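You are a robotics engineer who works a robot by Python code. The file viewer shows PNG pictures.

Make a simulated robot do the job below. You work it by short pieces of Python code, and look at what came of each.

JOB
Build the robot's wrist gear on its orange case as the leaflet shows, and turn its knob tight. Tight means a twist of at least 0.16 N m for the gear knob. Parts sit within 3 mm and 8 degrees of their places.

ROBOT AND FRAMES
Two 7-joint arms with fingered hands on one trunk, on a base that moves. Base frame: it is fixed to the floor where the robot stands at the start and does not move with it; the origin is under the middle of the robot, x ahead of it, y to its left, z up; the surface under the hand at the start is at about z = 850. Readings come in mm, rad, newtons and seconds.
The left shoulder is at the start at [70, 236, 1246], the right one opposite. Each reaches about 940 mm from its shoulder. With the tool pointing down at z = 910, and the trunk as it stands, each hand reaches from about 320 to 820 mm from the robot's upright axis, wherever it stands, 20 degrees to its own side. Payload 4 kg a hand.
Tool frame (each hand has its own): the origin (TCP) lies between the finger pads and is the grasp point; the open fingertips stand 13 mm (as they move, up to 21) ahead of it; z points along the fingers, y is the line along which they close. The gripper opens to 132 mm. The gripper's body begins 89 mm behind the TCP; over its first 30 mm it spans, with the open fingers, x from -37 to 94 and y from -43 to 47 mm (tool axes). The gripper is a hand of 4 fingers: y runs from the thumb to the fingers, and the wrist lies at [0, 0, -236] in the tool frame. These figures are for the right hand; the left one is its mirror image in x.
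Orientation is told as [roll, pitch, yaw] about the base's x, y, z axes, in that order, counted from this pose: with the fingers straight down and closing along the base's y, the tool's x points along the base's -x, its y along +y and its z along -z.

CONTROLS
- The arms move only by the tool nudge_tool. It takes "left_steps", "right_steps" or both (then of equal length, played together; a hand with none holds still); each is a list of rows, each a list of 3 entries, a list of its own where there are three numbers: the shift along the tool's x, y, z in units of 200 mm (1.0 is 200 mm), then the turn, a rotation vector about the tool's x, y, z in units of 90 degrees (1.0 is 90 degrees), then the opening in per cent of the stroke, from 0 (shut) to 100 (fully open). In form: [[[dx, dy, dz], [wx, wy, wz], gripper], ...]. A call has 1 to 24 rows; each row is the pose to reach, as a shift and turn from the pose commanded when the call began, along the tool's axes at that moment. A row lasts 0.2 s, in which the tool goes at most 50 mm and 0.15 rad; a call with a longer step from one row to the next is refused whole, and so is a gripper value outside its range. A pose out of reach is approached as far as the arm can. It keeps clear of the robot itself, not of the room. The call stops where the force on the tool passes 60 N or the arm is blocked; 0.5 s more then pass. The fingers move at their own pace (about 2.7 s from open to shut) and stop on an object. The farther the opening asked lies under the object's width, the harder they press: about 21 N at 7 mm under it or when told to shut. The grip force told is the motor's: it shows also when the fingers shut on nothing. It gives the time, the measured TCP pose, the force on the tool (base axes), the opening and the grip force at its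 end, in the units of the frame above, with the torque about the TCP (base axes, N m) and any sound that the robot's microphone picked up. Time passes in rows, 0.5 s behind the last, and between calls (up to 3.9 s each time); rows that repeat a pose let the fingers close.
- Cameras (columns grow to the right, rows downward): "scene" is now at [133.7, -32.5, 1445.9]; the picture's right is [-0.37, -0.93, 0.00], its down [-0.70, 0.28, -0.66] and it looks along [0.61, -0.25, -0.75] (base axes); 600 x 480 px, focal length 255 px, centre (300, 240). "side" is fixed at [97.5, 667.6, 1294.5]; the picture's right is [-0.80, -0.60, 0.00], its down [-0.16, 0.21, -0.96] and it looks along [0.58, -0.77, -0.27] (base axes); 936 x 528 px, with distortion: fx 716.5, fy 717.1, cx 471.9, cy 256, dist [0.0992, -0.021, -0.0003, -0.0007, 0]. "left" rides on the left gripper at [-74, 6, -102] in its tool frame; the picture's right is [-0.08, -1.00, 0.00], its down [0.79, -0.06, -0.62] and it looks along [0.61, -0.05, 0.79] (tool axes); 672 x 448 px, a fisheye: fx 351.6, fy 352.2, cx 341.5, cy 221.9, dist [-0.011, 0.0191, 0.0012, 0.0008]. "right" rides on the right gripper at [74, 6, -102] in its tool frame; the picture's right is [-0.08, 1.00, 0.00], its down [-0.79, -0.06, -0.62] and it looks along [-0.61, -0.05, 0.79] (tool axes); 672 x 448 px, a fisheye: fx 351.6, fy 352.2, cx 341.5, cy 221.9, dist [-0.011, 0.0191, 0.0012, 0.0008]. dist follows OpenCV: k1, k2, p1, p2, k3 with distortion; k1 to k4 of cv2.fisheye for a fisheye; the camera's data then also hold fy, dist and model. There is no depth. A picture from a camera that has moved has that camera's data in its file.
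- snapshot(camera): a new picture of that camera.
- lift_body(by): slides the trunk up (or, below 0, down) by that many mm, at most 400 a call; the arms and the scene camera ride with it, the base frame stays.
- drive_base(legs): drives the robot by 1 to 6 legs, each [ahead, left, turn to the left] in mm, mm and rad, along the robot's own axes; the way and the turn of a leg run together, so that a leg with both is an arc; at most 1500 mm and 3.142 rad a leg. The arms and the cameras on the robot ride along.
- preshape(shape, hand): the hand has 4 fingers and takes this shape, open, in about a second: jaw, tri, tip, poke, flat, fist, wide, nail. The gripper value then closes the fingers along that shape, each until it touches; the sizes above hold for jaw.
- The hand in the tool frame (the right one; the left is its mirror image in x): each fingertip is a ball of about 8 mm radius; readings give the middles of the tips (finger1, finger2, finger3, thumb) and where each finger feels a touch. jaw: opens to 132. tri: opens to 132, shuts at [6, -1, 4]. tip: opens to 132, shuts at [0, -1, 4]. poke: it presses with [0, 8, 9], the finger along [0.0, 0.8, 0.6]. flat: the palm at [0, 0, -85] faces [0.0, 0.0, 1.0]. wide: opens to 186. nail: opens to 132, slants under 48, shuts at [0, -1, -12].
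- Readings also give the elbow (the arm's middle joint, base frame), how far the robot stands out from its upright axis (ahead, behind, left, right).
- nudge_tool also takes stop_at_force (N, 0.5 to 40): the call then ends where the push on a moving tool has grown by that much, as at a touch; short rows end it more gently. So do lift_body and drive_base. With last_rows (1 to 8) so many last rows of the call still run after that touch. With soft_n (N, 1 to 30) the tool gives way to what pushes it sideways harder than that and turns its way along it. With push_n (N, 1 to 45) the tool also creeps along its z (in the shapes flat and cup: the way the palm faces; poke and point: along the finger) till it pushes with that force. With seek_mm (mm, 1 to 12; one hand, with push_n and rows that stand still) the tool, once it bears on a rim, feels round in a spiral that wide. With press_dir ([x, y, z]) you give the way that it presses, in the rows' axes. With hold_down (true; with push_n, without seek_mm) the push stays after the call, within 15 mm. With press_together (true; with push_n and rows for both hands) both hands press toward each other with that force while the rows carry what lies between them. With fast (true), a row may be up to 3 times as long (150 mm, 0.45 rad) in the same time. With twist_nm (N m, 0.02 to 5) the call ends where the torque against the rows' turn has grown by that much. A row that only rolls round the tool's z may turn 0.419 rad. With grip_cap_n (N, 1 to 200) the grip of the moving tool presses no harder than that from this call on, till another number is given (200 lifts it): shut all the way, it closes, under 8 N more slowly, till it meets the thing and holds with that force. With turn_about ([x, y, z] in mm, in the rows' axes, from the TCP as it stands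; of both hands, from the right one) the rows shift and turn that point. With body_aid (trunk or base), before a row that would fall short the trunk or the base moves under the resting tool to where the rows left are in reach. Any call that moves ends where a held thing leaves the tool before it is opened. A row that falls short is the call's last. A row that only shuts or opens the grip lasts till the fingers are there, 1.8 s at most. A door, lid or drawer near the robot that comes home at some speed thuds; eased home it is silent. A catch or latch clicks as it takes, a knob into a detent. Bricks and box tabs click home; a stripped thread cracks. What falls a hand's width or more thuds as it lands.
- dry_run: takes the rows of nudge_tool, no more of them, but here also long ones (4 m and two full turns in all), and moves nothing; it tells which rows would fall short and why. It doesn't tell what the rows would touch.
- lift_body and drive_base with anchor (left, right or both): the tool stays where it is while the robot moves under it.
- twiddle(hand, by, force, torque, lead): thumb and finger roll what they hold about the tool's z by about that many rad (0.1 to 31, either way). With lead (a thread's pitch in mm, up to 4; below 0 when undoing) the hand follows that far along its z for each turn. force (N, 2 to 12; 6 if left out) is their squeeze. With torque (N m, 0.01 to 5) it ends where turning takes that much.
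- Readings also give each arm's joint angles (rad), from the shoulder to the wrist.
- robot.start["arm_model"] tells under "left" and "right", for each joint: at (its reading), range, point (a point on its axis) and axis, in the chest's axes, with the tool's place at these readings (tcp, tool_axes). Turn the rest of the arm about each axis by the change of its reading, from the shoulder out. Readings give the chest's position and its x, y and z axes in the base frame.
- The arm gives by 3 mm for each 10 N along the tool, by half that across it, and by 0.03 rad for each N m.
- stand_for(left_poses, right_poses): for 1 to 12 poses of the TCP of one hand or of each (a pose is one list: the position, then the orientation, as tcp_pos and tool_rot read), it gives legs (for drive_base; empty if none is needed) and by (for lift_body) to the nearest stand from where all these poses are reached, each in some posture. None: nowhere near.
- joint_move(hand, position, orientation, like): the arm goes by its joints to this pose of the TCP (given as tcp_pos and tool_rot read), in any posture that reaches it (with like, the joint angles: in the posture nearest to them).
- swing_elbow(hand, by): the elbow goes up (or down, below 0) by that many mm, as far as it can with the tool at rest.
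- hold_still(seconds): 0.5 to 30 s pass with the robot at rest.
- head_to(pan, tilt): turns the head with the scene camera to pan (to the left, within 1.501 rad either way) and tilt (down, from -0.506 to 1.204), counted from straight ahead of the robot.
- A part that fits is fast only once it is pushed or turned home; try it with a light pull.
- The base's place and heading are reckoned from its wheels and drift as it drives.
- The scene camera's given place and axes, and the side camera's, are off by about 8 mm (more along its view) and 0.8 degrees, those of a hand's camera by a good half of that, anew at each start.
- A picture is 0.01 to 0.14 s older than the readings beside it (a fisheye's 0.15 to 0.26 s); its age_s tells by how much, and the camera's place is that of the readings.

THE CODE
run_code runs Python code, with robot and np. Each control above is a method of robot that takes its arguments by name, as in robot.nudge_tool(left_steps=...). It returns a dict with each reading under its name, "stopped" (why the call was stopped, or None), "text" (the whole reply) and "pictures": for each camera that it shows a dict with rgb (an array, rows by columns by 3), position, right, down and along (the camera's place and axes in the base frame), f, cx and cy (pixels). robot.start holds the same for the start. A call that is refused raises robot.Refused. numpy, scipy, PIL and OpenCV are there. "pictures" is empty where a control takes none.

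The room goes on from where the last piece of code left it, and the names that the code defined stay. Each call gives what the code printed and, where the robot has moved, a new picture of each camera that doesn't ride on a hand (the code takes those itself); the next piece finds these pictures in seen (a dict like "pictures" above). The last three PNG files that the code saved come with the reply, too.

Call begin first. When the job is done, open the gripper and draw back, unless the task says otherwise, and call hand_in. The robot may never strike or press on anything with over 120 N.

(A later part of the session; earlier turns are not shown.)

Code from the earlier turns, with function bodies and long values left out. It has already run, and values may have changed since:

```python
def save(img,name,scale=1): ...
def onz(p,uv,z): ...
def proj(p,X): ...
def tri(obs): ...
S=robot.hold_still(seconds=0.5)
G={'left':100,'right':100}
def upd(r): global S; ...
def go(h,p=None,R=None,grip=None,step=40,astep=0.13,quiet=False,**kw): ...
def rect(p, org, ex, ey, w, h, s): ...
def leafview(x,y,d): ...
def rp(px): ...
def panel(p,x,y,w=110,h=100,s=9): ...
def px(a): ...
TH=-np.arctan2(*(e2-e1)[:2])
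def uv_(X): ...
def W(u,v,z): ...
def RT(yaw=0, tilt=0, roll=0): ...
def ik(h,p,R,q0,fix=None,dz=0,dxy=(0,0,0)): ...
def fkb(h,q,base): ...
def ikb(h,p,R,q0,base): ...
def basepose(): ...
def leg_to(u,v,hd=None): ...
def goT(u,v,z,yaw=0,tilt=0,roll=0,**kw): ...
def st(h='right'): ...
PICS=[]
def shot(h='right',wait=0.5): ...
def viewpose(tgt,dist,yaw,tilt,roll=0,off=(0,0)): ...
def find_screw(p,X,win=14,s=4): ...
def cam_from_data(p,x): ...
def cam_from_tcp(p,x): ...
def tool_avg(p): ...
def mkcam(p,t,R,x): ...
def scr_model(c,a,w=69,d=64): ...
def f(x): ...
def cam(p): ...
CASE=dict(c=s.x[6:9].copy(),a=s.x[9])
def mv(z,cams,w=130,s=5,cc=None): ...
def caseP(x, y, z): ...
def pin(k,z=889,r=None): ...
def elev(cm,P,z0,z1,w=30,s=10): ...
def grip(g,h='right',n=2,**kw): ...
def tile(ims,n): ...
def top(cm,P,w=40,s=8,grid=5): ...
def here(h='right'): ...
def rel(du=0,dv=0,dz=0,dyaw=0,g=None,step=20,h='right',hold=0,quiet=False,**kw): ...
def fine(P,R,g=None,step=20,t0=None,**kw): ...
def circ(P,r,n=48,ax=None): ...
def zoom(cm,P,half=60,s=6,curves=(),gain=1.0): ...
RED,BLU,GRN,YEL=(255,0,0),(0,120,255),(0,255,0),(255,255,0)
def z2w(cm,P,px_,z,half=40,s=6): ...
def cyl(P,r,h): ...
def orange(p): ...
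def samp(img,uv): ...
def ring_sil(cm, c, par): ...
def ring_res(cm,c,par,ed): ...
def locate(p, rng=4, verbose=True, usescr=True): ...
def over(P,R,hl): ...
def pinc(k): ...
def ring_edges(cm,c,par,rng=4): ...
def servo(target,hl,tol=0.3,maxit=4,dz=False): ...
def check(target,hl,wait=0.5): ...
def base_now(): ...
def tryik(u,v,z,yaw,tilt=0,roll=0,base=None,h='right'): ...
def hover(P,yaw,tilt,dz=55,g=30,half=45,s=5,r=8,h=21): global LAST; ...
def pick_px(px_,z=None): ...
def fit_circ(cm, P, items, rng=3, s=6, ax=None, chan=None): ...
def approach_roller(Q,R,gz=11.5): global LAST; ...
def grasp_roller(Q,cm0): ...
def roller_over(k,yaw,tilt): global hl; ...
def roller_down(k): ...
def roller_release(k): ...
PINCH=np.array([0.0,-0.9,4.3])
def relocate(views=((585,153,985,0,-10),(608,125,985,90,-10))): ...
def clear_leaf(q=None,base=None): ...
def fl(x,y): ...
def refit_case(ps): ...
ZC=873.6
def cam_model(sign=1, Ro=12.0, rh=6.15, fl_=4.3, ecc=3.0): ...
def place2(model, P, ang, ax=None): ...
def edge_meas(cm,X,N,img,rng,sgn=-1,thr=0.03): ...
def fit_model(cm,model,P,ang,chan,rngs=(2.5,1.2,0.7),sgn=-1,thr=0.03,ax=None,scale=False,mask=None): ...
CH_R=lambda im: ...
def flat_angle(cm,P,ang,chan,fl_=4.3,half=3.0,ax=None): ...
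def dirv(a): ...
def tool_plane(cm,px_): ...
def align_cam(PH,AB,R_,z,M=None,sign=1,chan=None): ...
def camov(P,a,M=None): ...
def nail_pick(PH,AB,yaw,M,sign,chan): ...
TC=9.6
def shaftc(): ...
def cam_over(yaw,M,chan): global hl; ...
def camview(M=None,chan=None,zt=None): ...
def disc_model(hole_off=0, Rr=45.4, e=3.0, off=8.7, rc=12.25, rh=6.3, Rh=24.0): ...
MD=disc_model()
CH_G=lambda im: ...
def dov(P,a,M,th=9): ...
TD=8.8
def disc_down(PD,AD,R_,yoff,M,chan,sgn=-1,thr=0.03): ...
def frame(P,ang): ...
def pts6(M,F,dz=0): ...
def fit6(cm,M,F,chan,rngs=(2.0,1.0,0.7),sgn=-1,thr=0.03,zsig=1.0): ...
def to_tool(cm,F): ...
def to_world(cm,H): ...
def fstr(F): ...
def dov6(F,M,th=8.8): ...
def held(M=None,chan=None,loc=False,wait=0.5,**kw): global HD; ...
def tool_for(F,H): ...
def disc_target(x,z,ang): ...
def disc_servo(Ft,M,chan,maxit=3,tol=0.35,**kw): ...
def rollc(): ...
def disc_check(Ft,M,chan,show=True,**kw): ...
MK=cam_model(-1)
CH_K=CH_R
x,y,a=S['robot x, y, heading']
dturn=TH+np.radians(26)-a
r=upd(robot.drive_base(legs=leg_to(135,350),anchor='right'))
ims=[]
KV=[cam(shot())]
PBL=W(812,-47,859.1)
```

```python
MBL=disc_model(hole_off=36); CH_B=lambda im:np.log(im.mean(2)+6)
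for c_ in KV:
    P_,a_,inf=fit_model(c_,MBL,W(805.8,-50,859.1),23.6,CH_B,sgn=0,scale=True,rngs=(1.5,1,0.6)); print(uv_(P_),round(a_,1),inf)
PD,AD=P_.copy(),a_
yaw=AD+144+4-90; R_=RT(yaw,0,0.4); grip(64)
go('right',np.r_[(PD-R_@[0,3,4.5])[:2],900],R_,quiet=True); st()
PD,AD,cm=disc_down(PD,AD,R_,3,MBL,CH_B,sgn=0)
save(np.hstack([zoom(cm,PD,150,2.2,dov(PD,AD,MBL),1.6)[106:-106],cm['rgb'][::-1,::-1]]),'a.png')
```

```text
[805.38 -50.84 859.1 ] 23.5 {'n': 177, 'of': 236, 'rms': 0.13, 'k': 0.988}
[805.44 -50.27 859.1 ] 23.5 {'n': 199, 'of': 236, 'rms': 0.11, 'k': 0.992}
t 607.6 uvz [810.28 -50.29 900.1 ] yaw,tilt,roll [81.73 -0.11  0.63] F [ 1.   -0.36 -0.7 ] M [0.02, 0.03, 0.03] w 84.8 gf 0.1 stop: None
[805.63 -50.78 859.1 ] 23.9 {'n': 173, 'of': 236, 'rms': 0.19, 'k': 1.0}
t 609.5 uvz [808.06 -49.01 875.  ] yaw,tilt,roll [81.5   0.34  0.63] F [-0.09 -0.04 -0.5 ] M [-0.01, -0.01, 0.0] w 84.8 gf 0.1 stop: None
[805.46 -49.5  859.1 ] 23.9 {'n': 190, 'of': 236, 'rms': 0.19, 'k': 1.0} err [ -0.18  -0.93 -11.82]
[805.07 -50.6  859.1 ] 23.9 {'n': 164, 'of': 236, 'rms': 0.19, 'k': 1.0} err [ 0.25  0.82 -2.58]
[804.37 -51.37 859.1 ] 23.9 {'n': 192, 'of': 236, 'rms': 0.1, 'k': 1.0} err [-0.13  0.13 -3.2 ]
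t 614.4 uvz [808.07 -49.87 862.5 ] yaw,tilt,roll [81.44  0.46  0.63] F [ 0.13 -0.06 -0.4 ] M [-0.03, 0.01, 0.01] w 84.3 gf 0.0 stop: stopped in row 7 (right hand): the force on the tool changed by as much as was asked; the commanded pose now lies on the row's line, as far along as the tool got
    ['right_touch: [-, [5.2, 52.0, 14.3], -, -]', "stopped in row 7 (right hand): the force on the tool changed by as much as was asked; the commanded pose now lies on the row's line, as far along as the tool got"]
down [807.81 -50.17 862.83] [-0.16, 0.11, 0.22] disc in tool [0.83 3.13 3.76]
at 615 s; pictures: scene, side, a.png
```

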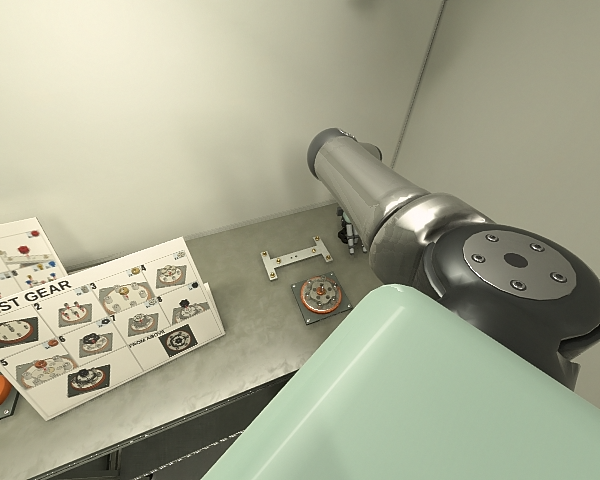

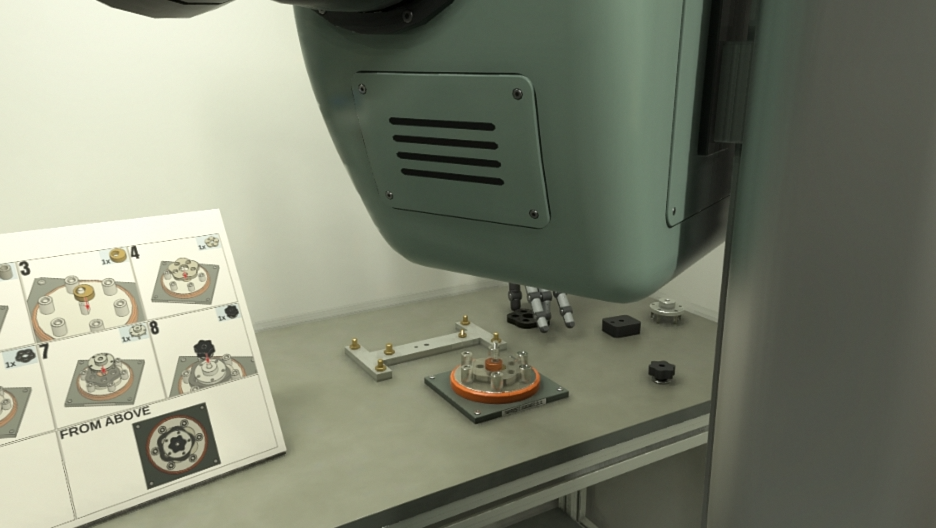

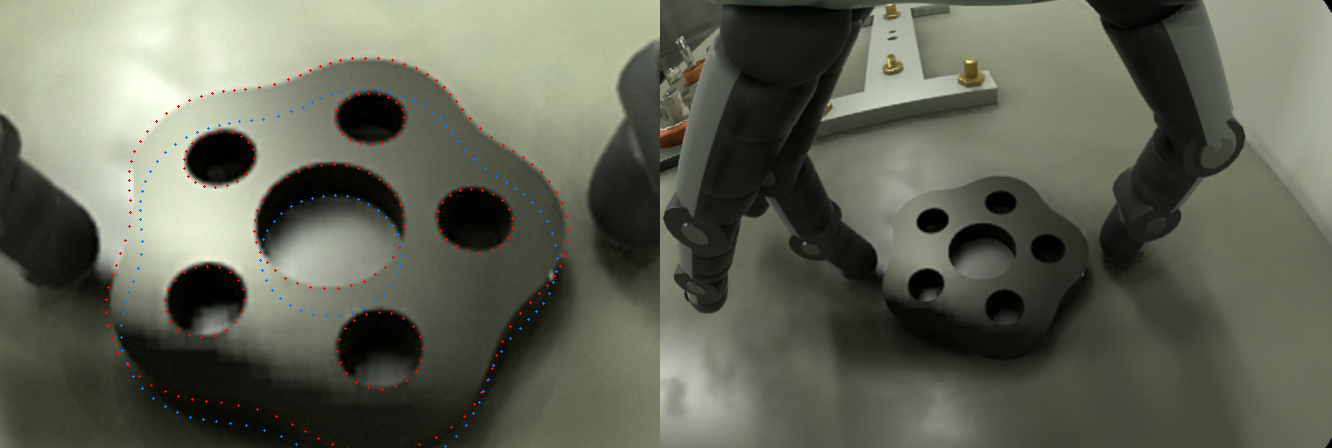

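```python
grip(G['right'],n=4,push_n=5); st()
grip(40,n=3,grip_cap_n=6.5,push_n=5); st(); print(S['right_fingertips'])
cm1=cam(shot()); F1,inf=fit6(cm1,MBL,frame(PD,AD),CH_B,sgn=0,zsig=3); print(fstr(F1),inf); HD=to_tool(cm1,F1); print(HD[0],uv_(cm1['t']))
rel(dz=12,step=3); print(S['right_fingertips'])
cm,F=held(MBL,CH_B,sgn=0,wait=1); cm,F=held(MBL,CH_B,sgn=0,wait=2)
save(zoom(cm,F[0],170,2.4,dov6(F,MBL),1.5)[170:-140],'a.png')
```

```text
t 616.0 uvz [808.11 -49.42 862.4 ] yaw,tilt,roll [81.5   0.11  0.29] F [ 0.09 -0.5   4.4 ] M [0.01, 0.11, 0.04] w 84.8 gf 0.0 stop: None
    ['right_touch: [-, [0.8, 53.7, 14.0], -, [1.4, -57.9, 13.1]]']
t 617.0 uvz [807.85 -49.31 863.5 ] yaw,tilt,roll [81.5   0.11  0.29] F [-1.58 -0.08  6.2 ] M [0.02, 0.04, -0.04] w 70.0 gf 6.3 stop: None
    ['right_touch: [-, [1.0, 38.2, 10.2], -, [1.4, -43.2, 8.2]]']
[[23.2, 98.6, -8.7], [-0.1, 40.7, 5.1], [-23.4, 96.5, -7.7], [0.1, -45.6, 4.1]]
pos [806.9  -49.56 857.96] ang 24.0 lean(u,v) [ 0.09 -0.4 ] {'n': 190, 'of': 236, 'rms': 0.11}
[0.33 1.55 5.45] [808.52 -49.48 863.4 ]
t 618.9 uvz [809.7 -50.2 873.3] yaw,tilt,roll [81.55  0.23  0.34] F [ 0.36  0.46 -2.5 ] M [-0.02, -0.01, 0.01] w 68.5 gf 6.7 stop: None
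    ['right_touch: [-, [1.5, 34.7, 4.8], -, [0.9, -38.1, 4.0]]']
[[22.9, 79.5, 2.7], [0.3, 39.9, 5.1], [-22.9, 78.7, 4.3], [-0.5, -46.2, 3.4]]
t 619.9 pos [807.82 -51.12 867.63] ang 24.0 lean(u,v) [-0.99 -0.4 ] {'n': 199, 'of': 236, 'rms': 0.11} in tool [0.21 1.13 5.76] mF [ 0.04  0.28 -2.34] gf 5.4
t 621.9 pos [807.86 -51.04 867.63] ang 23.8 lean(u,v) [-1.02 -0.36] {'n': 200, 'of': 236, 'rms': 0.11} in tool [0.2  1.11 5.76] mF [-0.06 -0.09 -2.26] gf 7.3
at 622 s; pictures: scene, side, a.png
```

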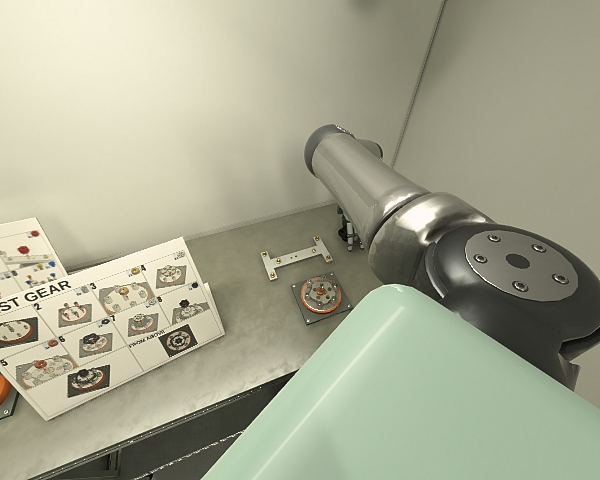

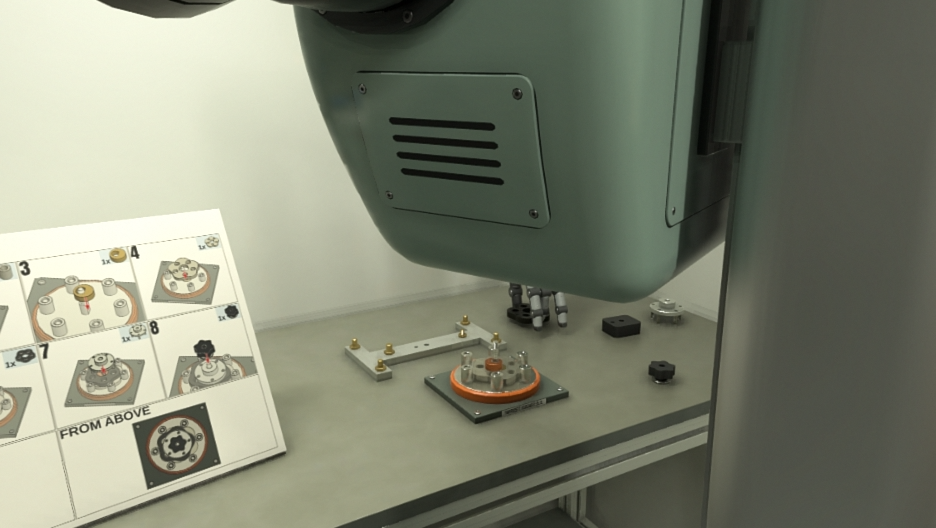

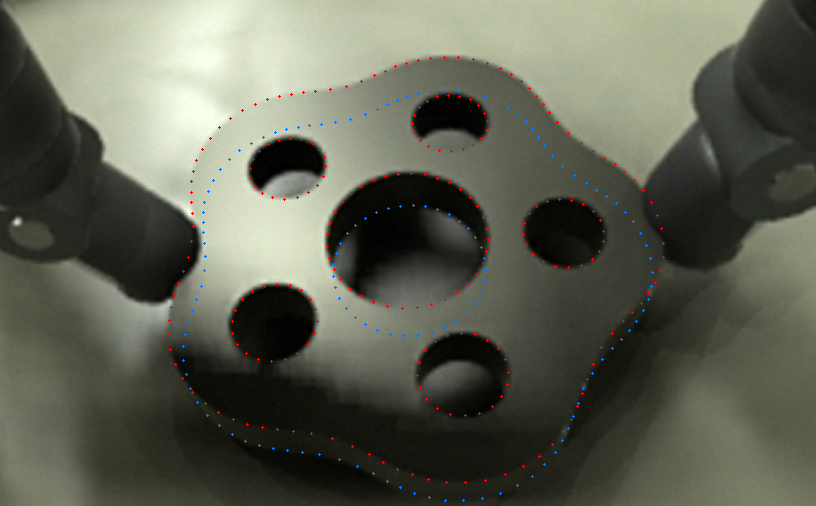

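```python
HD0=HD
goT(760,-40,893,100,0,step=10,astep=0.06)
goT(670,-10,905,147.6,0,step=10,astep=0.07); cm,F=held(MBL,CH_B,sgn=0)
rel(dz=40,step=7,quiet=True)
HD=(HD0[0],HD[1]); HD0=HD
t,R_=tool_for(disc_target(-3,941,90),HD); go('right',t,R_,step=12,quiet=True); st()
cm,F=disc_servo(disc_target(-3,938,90),MBL,CH_B,maxit=1,tol=1,sgn=0)
rel(dz=-31,step=4,stop_at_force=3)
cm,F=disc_servo(disc_target(-3,897+TD,90),MBL,CH_B,sgn=0)
save(zoom(cm,F[0],200,2.4,dov6(F,MBL)+rollc(),1.2)[150:-100],'a.png')
```

```text
t 623.6 uvz [757.76 -39.61 894.  ] yaw,tilt,roll [99.77  0.17 -0.11] F [ 0.32  0.02 -2.7 ] M [0.0, 0.0, 0.0] w 80.4 gf 6.7 stop: None
    ['right_touch: [-, [0.9, 35.3, 5.1], -, [1.8, -38.1, 4.1]]']
t 626.5 uvz [670.08 -10.17 904.8 ] yaw,tilt,roll [147.85  -0.17   0.23] F [ 0.97  0.27 -2.2 ] M [-0.01, 0.01, 0.02] w 80.4 gf 5.9 stop: None
    ['right_touch: [-, [1.8, 35.3, 5.1], -, [1.1, -37.6, 4.3]]']
t 627.0 pos [669.92 -11.22 897.88] ang 90.0 lean(u,v) [-0.21 -1.2 ] {'n': 166, 'of': 236, 'rms': 0.14} in tool [-0.06  1.24  6.36] mF [ 0.19 -0.07 -2.32] gf 6.2
t 632.7 uvz [607.72 153.67 946.  ] yaw,tilt,roll [147.62  -0.29   1.2 ] F [ 0.65 -0.28 -1.5 ] M [0.03, 0.01, 0.0] w 80.4 gf 6.4 stop: None
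    ['right_touch: [-, [1.0, 34.5, 5.3], -, [1.3, -37.2, 4.6]]']
locate: ring pts 59 screws [0, 2] shift [ 0.88 -0.72  0.44] rot [-0.02  0.    0.01] rms 0.41
  err [-0.75  0.7  -2.53] rot [ 0.01 -0.01 -0.08] {'n': 134, 'of': 236, 'rms': 0.21} [0.11 1.08 6.48]
  err [-0.12 -0.26 -0.36] rot [ 0.18  0.04 -0.39] {'n': 142, 'of': 236, 'rms': 0.19} [0.26 1.02 6.26]
t 636.5 uvz [608.17 154.17 913.4 ] yaw,tilt,roll [147.62  -0.29   1.2 ] F [ 0.48 -0.13 -2.1 ] M [0.02, 0.04, 0.01] w 80.4 gf 6.9 stop: None
    ['right_touch: [-, [1.2, 35.2, 5.3], -, [1.0, -37.9, 3.9]]']
locate: ring pts 53 screws [0, 1, 2] shift [ 0.76 -0.05 -0.38] rot [-0.04 -0.    0.02] rms 0.58
  err [-0.11 -0.07 -0.69] rot [-0.48 -0.17 -0.02] {'n': 138, 'of': 236, 'rms': 0.21} [0.   1.11 6.82]
at 637 s; pictures: scene, side, a.png
```

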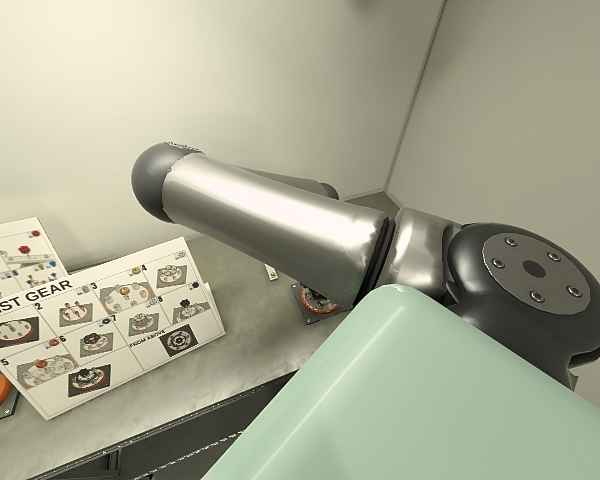

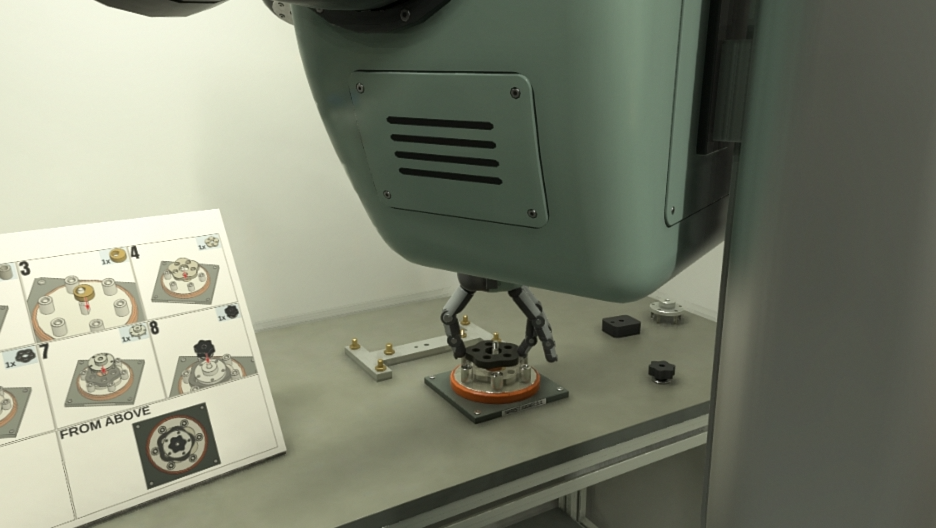

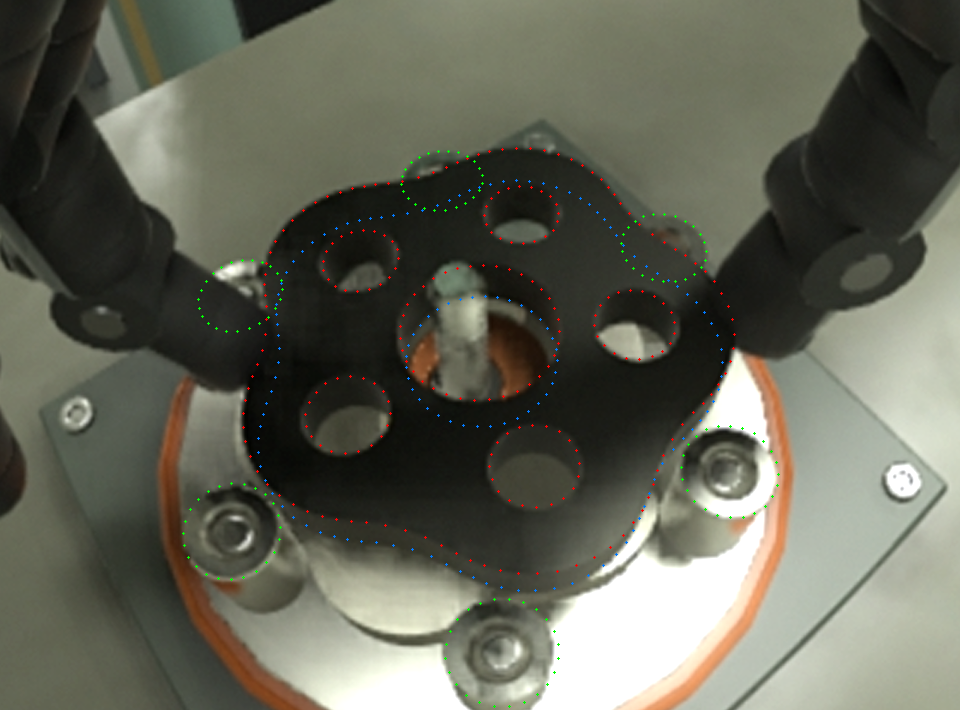

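```python
FT=disc_target(-3,ZC+TC+TD,90)
rel(du=-0.25,dv=0.15,dz=-1.5,quiet=True)
r=rel(dz=-15,step=0.8,stop_at_force=3.5)
cm,F=disc_check(FT,MBL,CH_B,sgn=0)
```

```text
t 642.0 uvz [606.48 154.37 901.  ] yaw,tilt,roll [147.56  -0.4    1.49] F [-1.77 -1.23  3.4 ] M [-0.07, 0.12, -0.02] w 74.3 gf 4.7 stop: stopped in row 19 (right hand): the force on the tool changed by as much as was asked; the commanded pose now lies on the row's line, as far along as the tool got
    ['right_touch: [-, [0.7, 33.5, 8.9], -, [-0.4, -38.2, 6.0]]', "stopped in row 19 (right hand): the force on the tool changed by as much as was asked; the commanded pose now lies on the row's line, as far along as the tool got"]
  err [ 1.1  -0.68 -5.12] rot [ 1.26  1.2  -2.68] {'n': 91, 'of': 236, 'rms': 0.24} [0.72 0.96 4.15] mF [-1.45 -0.75  3.54]
at 642 s; pictures: scene, side, a.png
```

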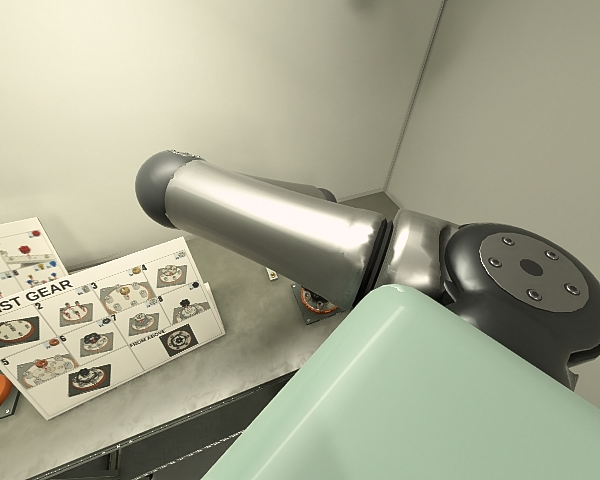

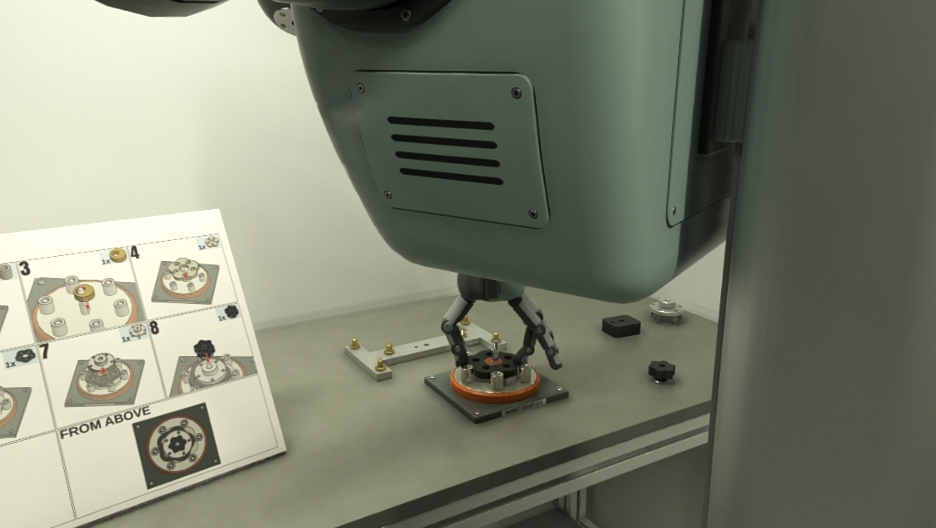

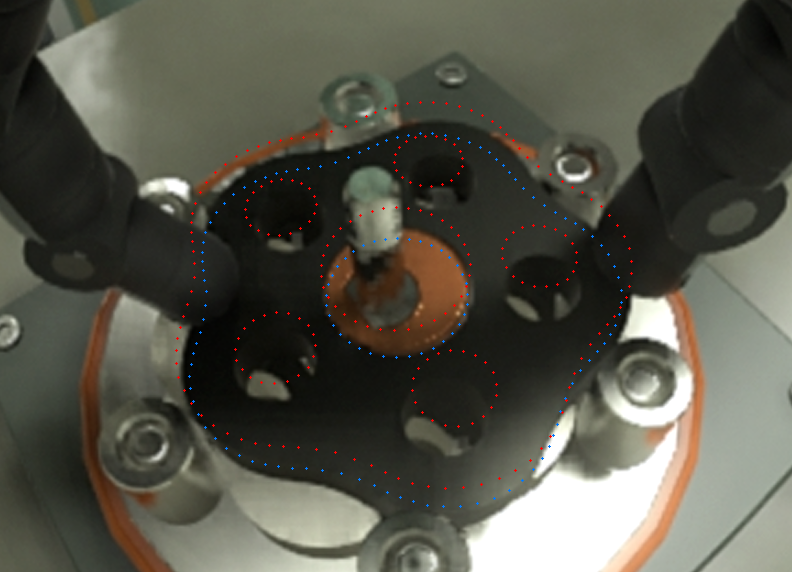

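```python
grip(64); st()
rel(dz=25,step=4,stop_at_force=4); rel(dz=35,quiet=True)
ims=[]; FB=[]
for v in ((612,150,955,148,-12),(610,140,955,90,-12),(595,150,955,0,-12)):
    goT(*v,grip=100); cm=locate(shot()); F,inf=fit6(cm,MBL,FT,CH_B,sgn=0,zsig=1,rngs=(1.2,0.8,0.6)); print(fstr(F),inf,'err',uv_(FT[0]-F[0])); FB.append(F)
    ims.append(zoom(cm,caseP(0,0,890),100,2.5,dov6(FT,MBL)[:1],1.2))
save(np.hstack(ims),'a.png')
```

```text
t 644.5 uvz [606.5  154.05 900.8 ] yaw,tilt,roll [147.67  -0.46   1.43] F [ 0.87 -0.3   0.3 ] M [0.01, 0.02, 0.02] w 85.6 gf 0.0 stop: None
t 646.3 uvz [607.15 154.31 924.  ] yaw,tilt,roll [147.67  -0.46   1.43] F [0.  0.  0.3] M [0.0, 0.01, 0.03] w 85.4 gf 0.1 stop: None
t 648.6 uvz [611.9  151.23 953.6 ] yaw,tilt,roll [148.02 -11.92   0.17] F [ 0.45 -1.43  0.1 ] M [0.0, 0.0, 0.02] w 131.8 gf 0.1 stop: None
locate: ring pts 104 screws [0, 1, 2] shift [ 0.78 -0.77  0.59] rot [-0.02  0.01 -0.01] rms 0.33
pos [608.57 152.72 891.01] ang 88.4 lean(u,v) [ 1.38 -1.84] {'n': 143, 'of': 236, 'rms': 0.19} err [-0.42 -0.03  0.99]
t 651.2 uvz [609.91 137.67 955.9 ] yaw,tilt,roll [ 90.03 -11.69  -0.11] F [ 0.04  0.45 -0.5 ] M [0.02, -0.03, 0.0] w 131.8 gf 0.0 stop: None
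locate: ring pts 96 screws [0, 1, 2, 3] shift [0.55 0.27 0.44] rot [-0.    0.   -0.04] rms 0.33
pos [608.94 153.52 890.69] ang 88.7 lean(u,v) [-0.04 -0.22] {'n': 137, 'of': 236, 'rms': 0.2} err [-0.79 -0.83  1.31]
t 654.6 uvz [596.12 149.56 952.3 ] yaw,tilt,roll [ -0.32 -11.86  -0.23] F [-0.39 -0.37 -0.5 ] M [0.01, 0.02, 0.0] w 131.8 gf 0.0 stop: None
locate: ring pts 103 screws [0, 1, 2, 3] shift [ 0.15  0.14 -0.16] rot [ 0.01  0.01 -0.01] rms 0.32
pos [609.43 152.59 890.95] ang 88.7 lean(u,v) [-0.64 -1.29] {'n': 131, 'of': 236, 'rms': 0.18} err [-1.28  0.1   1.05]
at 655 s; pictures: scene, side, a.png
```

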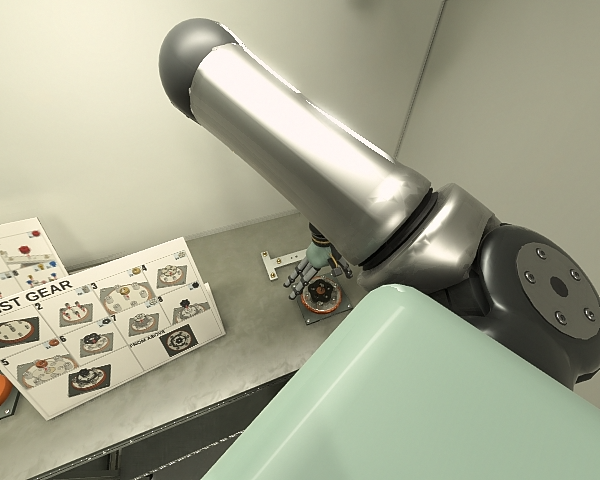

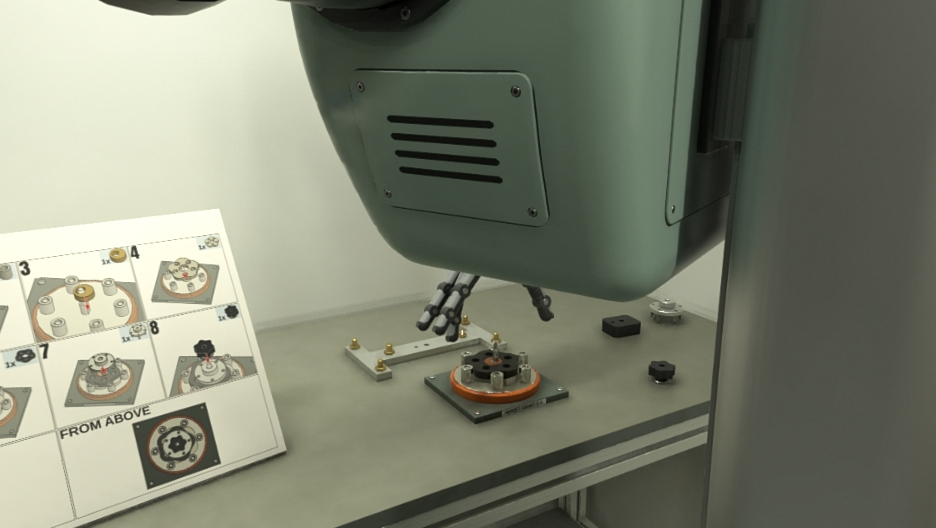

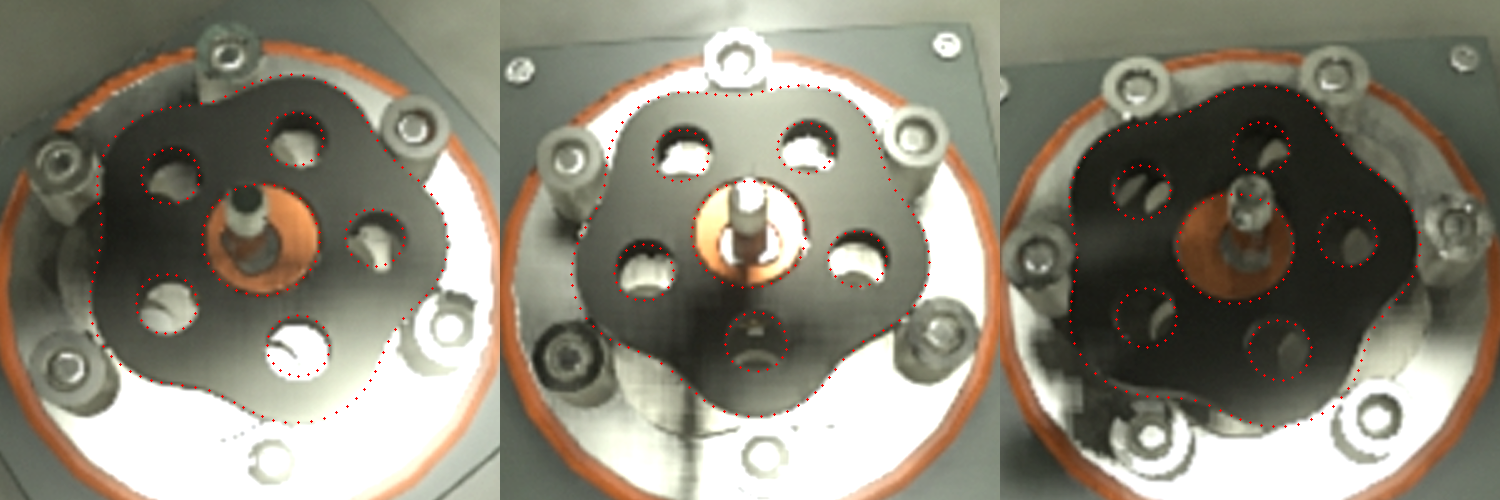

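```python
grip(45)
goT(660,-60,985,-30,0)
b=base_now(); q=np.array(S['right_joint angles'])
for t,yw in [((680,-180,960),-60),((698,-260,940),-60),((698,-260,880),-60),((698,-260,880),-75)]:
    q,e=ikb('right',W(*t),RT(yw,0),q,b); print(t,q,round(e,1),np.array([uv_(x) for x in fkb('right',q,b)[2][3:6]]).round().tolist())
goT(675,-190,950,-60,0); FV=[cam(shot())]; print(S['right_joint angles'])
save(FV[0]['rgb'][::-1,::-1].copy(),'a.png',1.5)
```

```text
t 659.4 uvz [661.05 -63.33 981.7 ] yaw,tilt,roll [-29.66  -0.17  -0.11] F [-0.2   0.78 -0.7 ] M [-0.05, 0.0, 0.02] w 58.8 gf 0.1 stop: None
(680, -180, 960) [1.91 0.69 2.09 1.52 0.85 0.3  2.38] 0.0 [[625.0, 49.0, 1440.0], [658.0, -175.0, 1271.0], [680.0, -180.0, 1196.0]]
(698, -260, 940) [1.77 0.93 2.17 1.1  0.92 0.43 2.49] 0.0 [[596.0, -22.0, 1390.0], [666.0, -256.0, 1248.0], [698.0, -260.0, 1176.0]]
(698, -260, 880) [1.39 0.94 2.28 0.88 1.05 0.27 2.7 ] 0.0 [[591.0, -25.0, 1318.0], [677.0, -262.0, 1192.0], [698.0, -260.0, 1116.0]]
(698, -260, 880) [1.56 1.   2.41 0.97 0.83 0.43 2.75] 0.0 [[586.0, -37.0, 1346.0], [666.0, -256.0, 1188.0], [698.0, -260.0, 1116.0]]
t 661.6 uvz [ 671.98 -185.24  950.9 ] yaw,tilt,roll [-60.2   -0.29   0.17] F [0.11 0.26 1.  ] M [0.0, -0.02, 0.04] w 58.8 gf 0.1 stop: None
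[1.927, 0.73, 2.1, 1.511, 0.817, 0.304, 2.349]
at 662 s; pictures: scene, side, a.png
```

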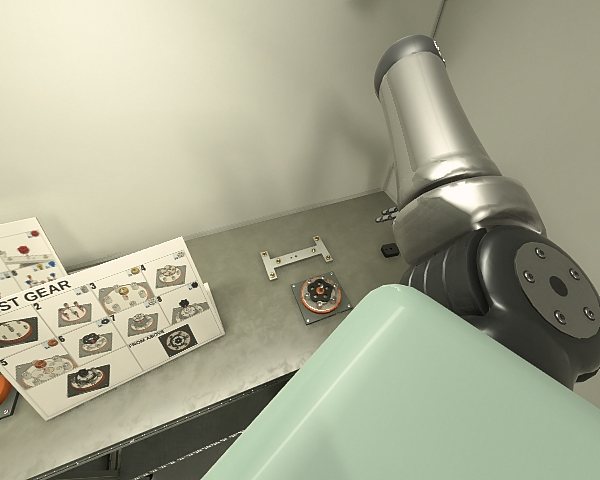

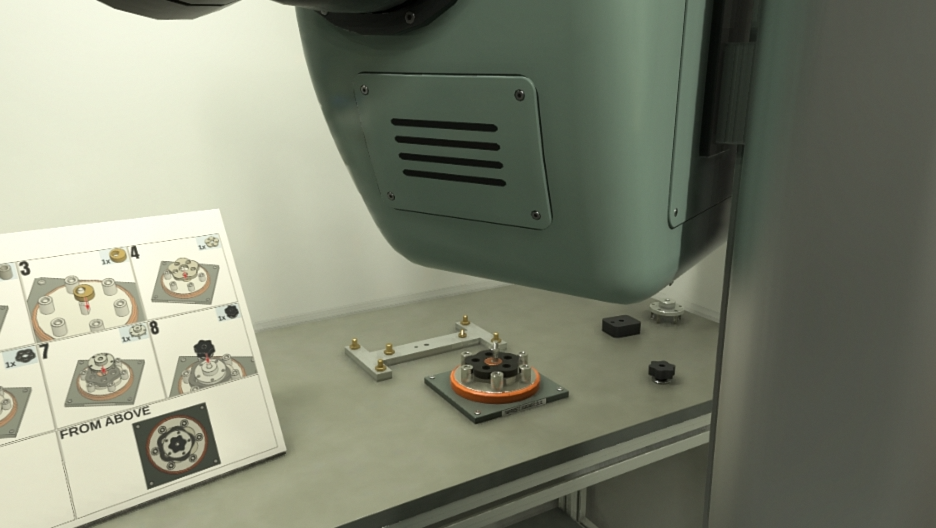

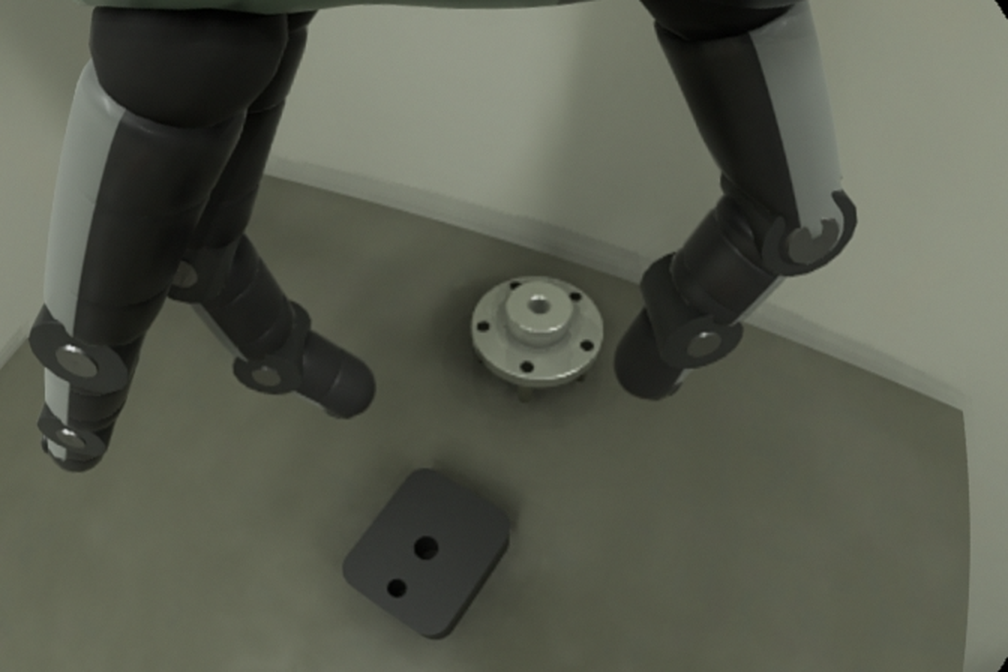

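```python
print('edge',[uv_(onz(FV[0],fl(a[0]/1.5,a[1]/1.5),850.3)).round() for a in [(270,176),(600,270),(962,410)]])
goT(690,-235,925,-60,0); FV.append(cam(shot()))
goT(700,-205,905,-75,25); FV.append(cam(shot())); print(S['right_joint angles'])
X0=onz(FV[0],fl(539/1.5,305/1.5),884); print(uv_(X0))
save(np.hstack([zoom(c_,X0-[0,0,15],85,3,[],1.4) for c_ in FV]),'a.png')
```

```text
edge [array([ 921., -328.,  850.]), array([ 677., -330.,  850.]), array([ 440., -329.,  850.])]
t 663.1 uvz [ 692.1  -236.32  924.7 ] yaw,tilt,roll [-59.85   0.06   0.11] F [-0.41 -0.05 -0.1 ] M [-0.03, -0.02, -0.01] w 58.8 gf 0.1 stop: None
t 665.0 uvz [ 699.4  -204.25  904.8 ] yaw,tilt,roll [-75.09  25.04   0.11] F [ 0.2  -0.24 -0.4 ] M [-0.01, 0.02, 0.01] w 58.8 gf 0.2 stop: None
[1.768, 0.546, 2.342, 1.648, 0.293, -0.077, 2.71]
[ 688.57 -263.08  884.  ]
at 666 s; pictures: scene, side, a.png
```

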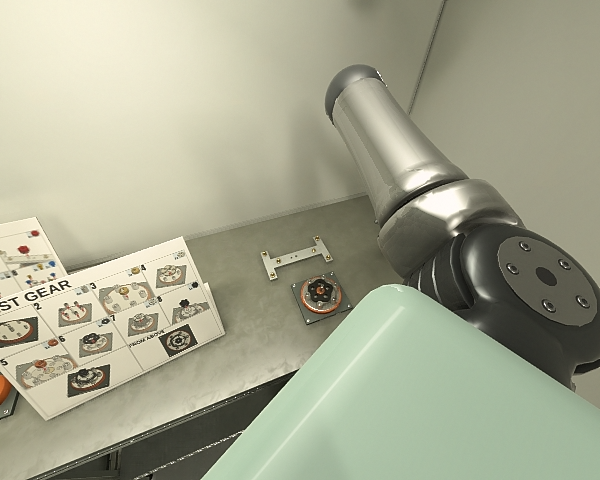

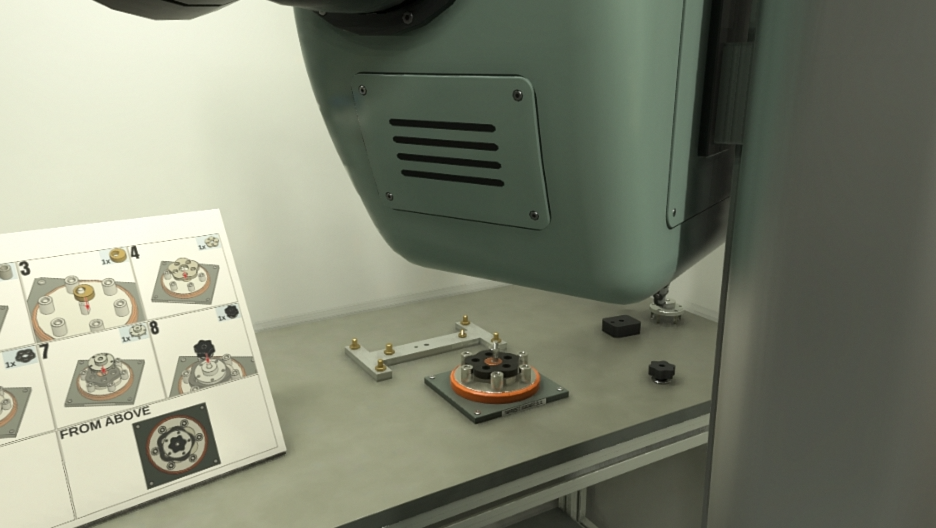

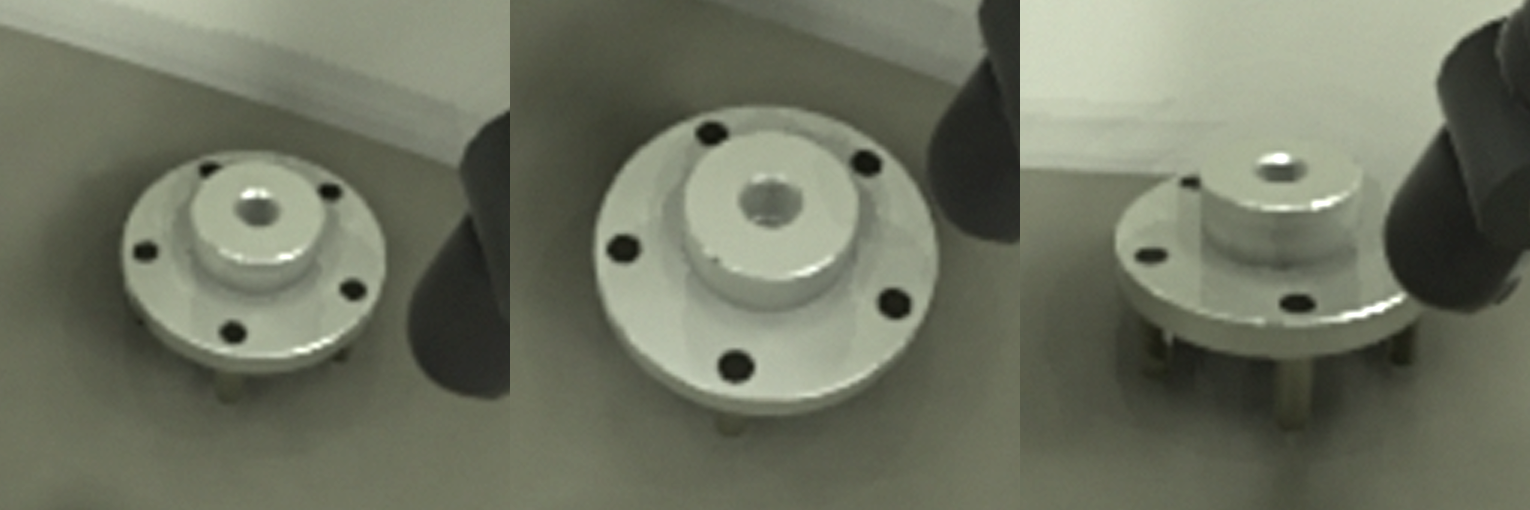

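```python
def zpx(cm,P,a,half,s): c0=proj(cm,P)[0]; n=int(2*half*s); return (n-1-np.array(a,float))/s+c0-half
Z=lambda i,a:(FV[i],zpx(FV[i],X0-[0,0,15],a,85,3))
D=[tri([Z(0,(146,251)),Z(1,(113,248)),Z(2,(131,255))]),tri([Z(0,(233,332)),Z(1,(226,366)),Z(2,(277,302))]),tri([Z(0,(352,290)),Z(1,(384,303))]),tri([Z(0,(330,191)),Z(1,(356,162))])]
print([uv_(d) for d in D]); HUB=tri([Z(0,(257,207)),Z(1,(261,200)),Z(2,(261,168))]); print('hub',uv_(HUB))
def dot_model(r=2.6,R=24):
    a=np.linspace(0,2*np.pi,16,endpoint=False); o=np.c_[np.cos(a),np.sin(a)]
    return np.vstack([o*r+R*np.array([np.cos(np.radians(72*k)),np.sin(np.radians(72*k))]) for k in range(5)]),np.vstack([-o]*5)
MF=dot_model(); d0=uv_(D[1]-HUB); AF=np.degrees(np.arctan2(d0[1],d0[0]))
for z in (873,874.5,876):
    for c_ in FV: P_,a_,inf=fit_model(c_,MF,np.r_[HUB[:2],z],AF,CH_G,scale=True,rngs=(2,1.2,0.7),thr=0.15); print(uv_(P_),round(a_,1),inf)
save(np.hstack([elev(FV[2],HUB,845,900,w=70,s=8),elev(FV[2],D[1],845,900,w=30,s=8)]),'a.png')
```

```text
[array([ 708.91, -250.32,  874.71]), array([ 683.19, -238.53,  874.84]), array([ 664.85, -263.42,  868.53]), array([ 679.56, -290.45,  867.  ])]
hub [ 688.03 -262.    886.8 ]
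[ 688.36 -262.49  873.  ] 101.3 {'n': 45, 'of': 80, 'rms': 0.24, 'k': 0.999}
[ 688.58 -263.78  873.  ] 101.5 {'n': 79, 'of': 80, 'rms': 0.1, 'k': 1.018}
[ 688.45 -264.93  873.  ] 102.6 {'n': 27, 'of': 80, 'rms': 0.11, 'k': 1.009}
[ 687.98 -261.32  874.5 ] 101.3 {'n': 45, 'of': 80, 'rms': 0.24, 'k': 0.992}
[ 688.3  -262.89  874.5 ] 101.6 {'n': 78, 'of': 80, 'rms': 0.11, 'k': 1.008}
[ 687.81 -262.38  874.5 ] 101.4 {'n': 35, 'of': 80, 'rms': 0.1, 'k': 0.997}
[ 687.62 -260.19  876.  ] 101.3 {'n': 45, 'of': 80, 'rms': 0.21, 'k': 0.984}
[ 687.99 -262.03  876.  ] 101.5 {'n': 79, 'of': 80, 'rms': 0.1, 'k': 0.998}
[ 687.44 -260.09  876.  ] 101.0 {'n': 33, 'of': 80, 'rms': 0.12, 'k': 0.994}
at 666 s; pictures: a.png
```

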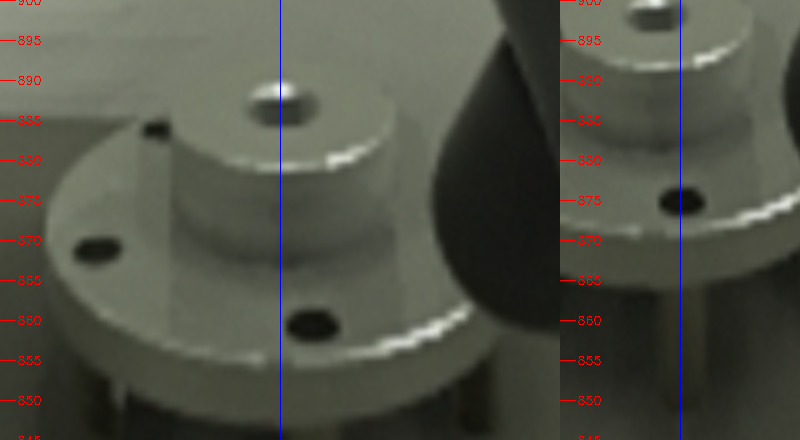

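```python
PF=W(688,-262.2,875.0); AF=101.4; R_=RT(-60,5)
def fov(F): return [(pts6(MF,F)[0],RED),(circ(F[0]+12*F[1][:,2],14,48,(F[1][:,0],F[1][:,1])),BLU),(circ(F[0],29,72,(F[1][:,0],F[1][:,1])),YEL)]
goT(690,-235,925,-60,5,grip=33)
g=PF+[0,0,9.3]
go('right',g-R_@PINCH+[0,0,25],R_,quiet=True); st()
cm=cam(shot()); PF,AF,inf=fit_model(cm,MF,PF,AF,CH_G,thr=0.15); print(uv_(PF),AF,inf)
fine(PF+[0,0,9.6]-R_@PINCH,R_,t0=(cm['t'],cm['R']),step=5,stop_at_force=3)
for it in range(3):
    cm=cam(shot()); PF,AF,inf=fit_model(cm,MF,PF,AF,CH_G,thr=0.15); e=uv_(PF+[0,0,9.3]-cm['t']-cm['R']@PINCH); print(uv_(PF),round(AF,1),inf,'err',e)
    if (np.hypot(e[0],e[1])<0.6 and abs(e[2])<1) or it==2: break
    rel(*e,quiet=True,stop_at_force=3)
st(); print(S['right_joint angles'])
save(np.hstack([zoom(cm,PF,112,2,fov(frame(PF,AF)),1.3),cm['rgb'][::-1,::-1]]),'a.png')
```

```text
t 666.9 uvz [ 690.2  -236.42  926.1 ] yaw,tilt,roll [-60.2    4.98  -0.29] F [ 0.17  0.93 -0.6 ] M [-0.02, 0.0, 0.02] w 44.6 gf 0.0 stop: None
t 667.7 uvz [ 688.32 -258.21  912.1 ] yaw,tilt,roll [-60.2    4.93   0.29] F [ 1.02  0.4  -0.1 ] M [0.0, 0.01, 0.0] w 44.8 gf 0.1 stop: None
[ 688.28 -261.54  875.  ] 101.63932893834331 {'n': 75, 'of': 80, 'rms': 0.1, 'k': 1.0}
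t 669.8 uvz [ 688.91 -260.55  887.9 ] yaw,tilt,roll [-59.62   5.16  -0.23] F [0.25 1.28 1.  ] M [-0.02, 0.02, -0.01] w 44.8 gf 0.1 stop: None
[ 688.5  -259.31  875.  ] 101.7 {'n': 61, 'of': 80, 'rms': 0.18, 'k': 1.0} err [-0.36  2.01  0.05]
[ 687.82 -261.33  875.  ] 101.8 {'n': 71, 'of': 80, 'rms': 0.09, 'k': 1.0} err [ 0.19 -0.86 -1.82]
[ 688.03 -259.89  875.  ] 101.6 {'n': 65, 'of': 80, 'rms': 0.1, 'k': 1.0} err [-0.16  0.77  1.29]
t 672.7 uvz [ 688.87 -259.6   887.5 ] yaw,tilt,roll [-59.62   5.16  -0.23] F [-0.2   0.78 -0.5 ] M [0.02, 0.01, 0.0] w 44.9 gf 0.0 stop: None
[1.712, 0.934, 2.32, 1.194, 0.696, 0.3, 2.351]
at 673 s; pictures: scene, side, a.png
```

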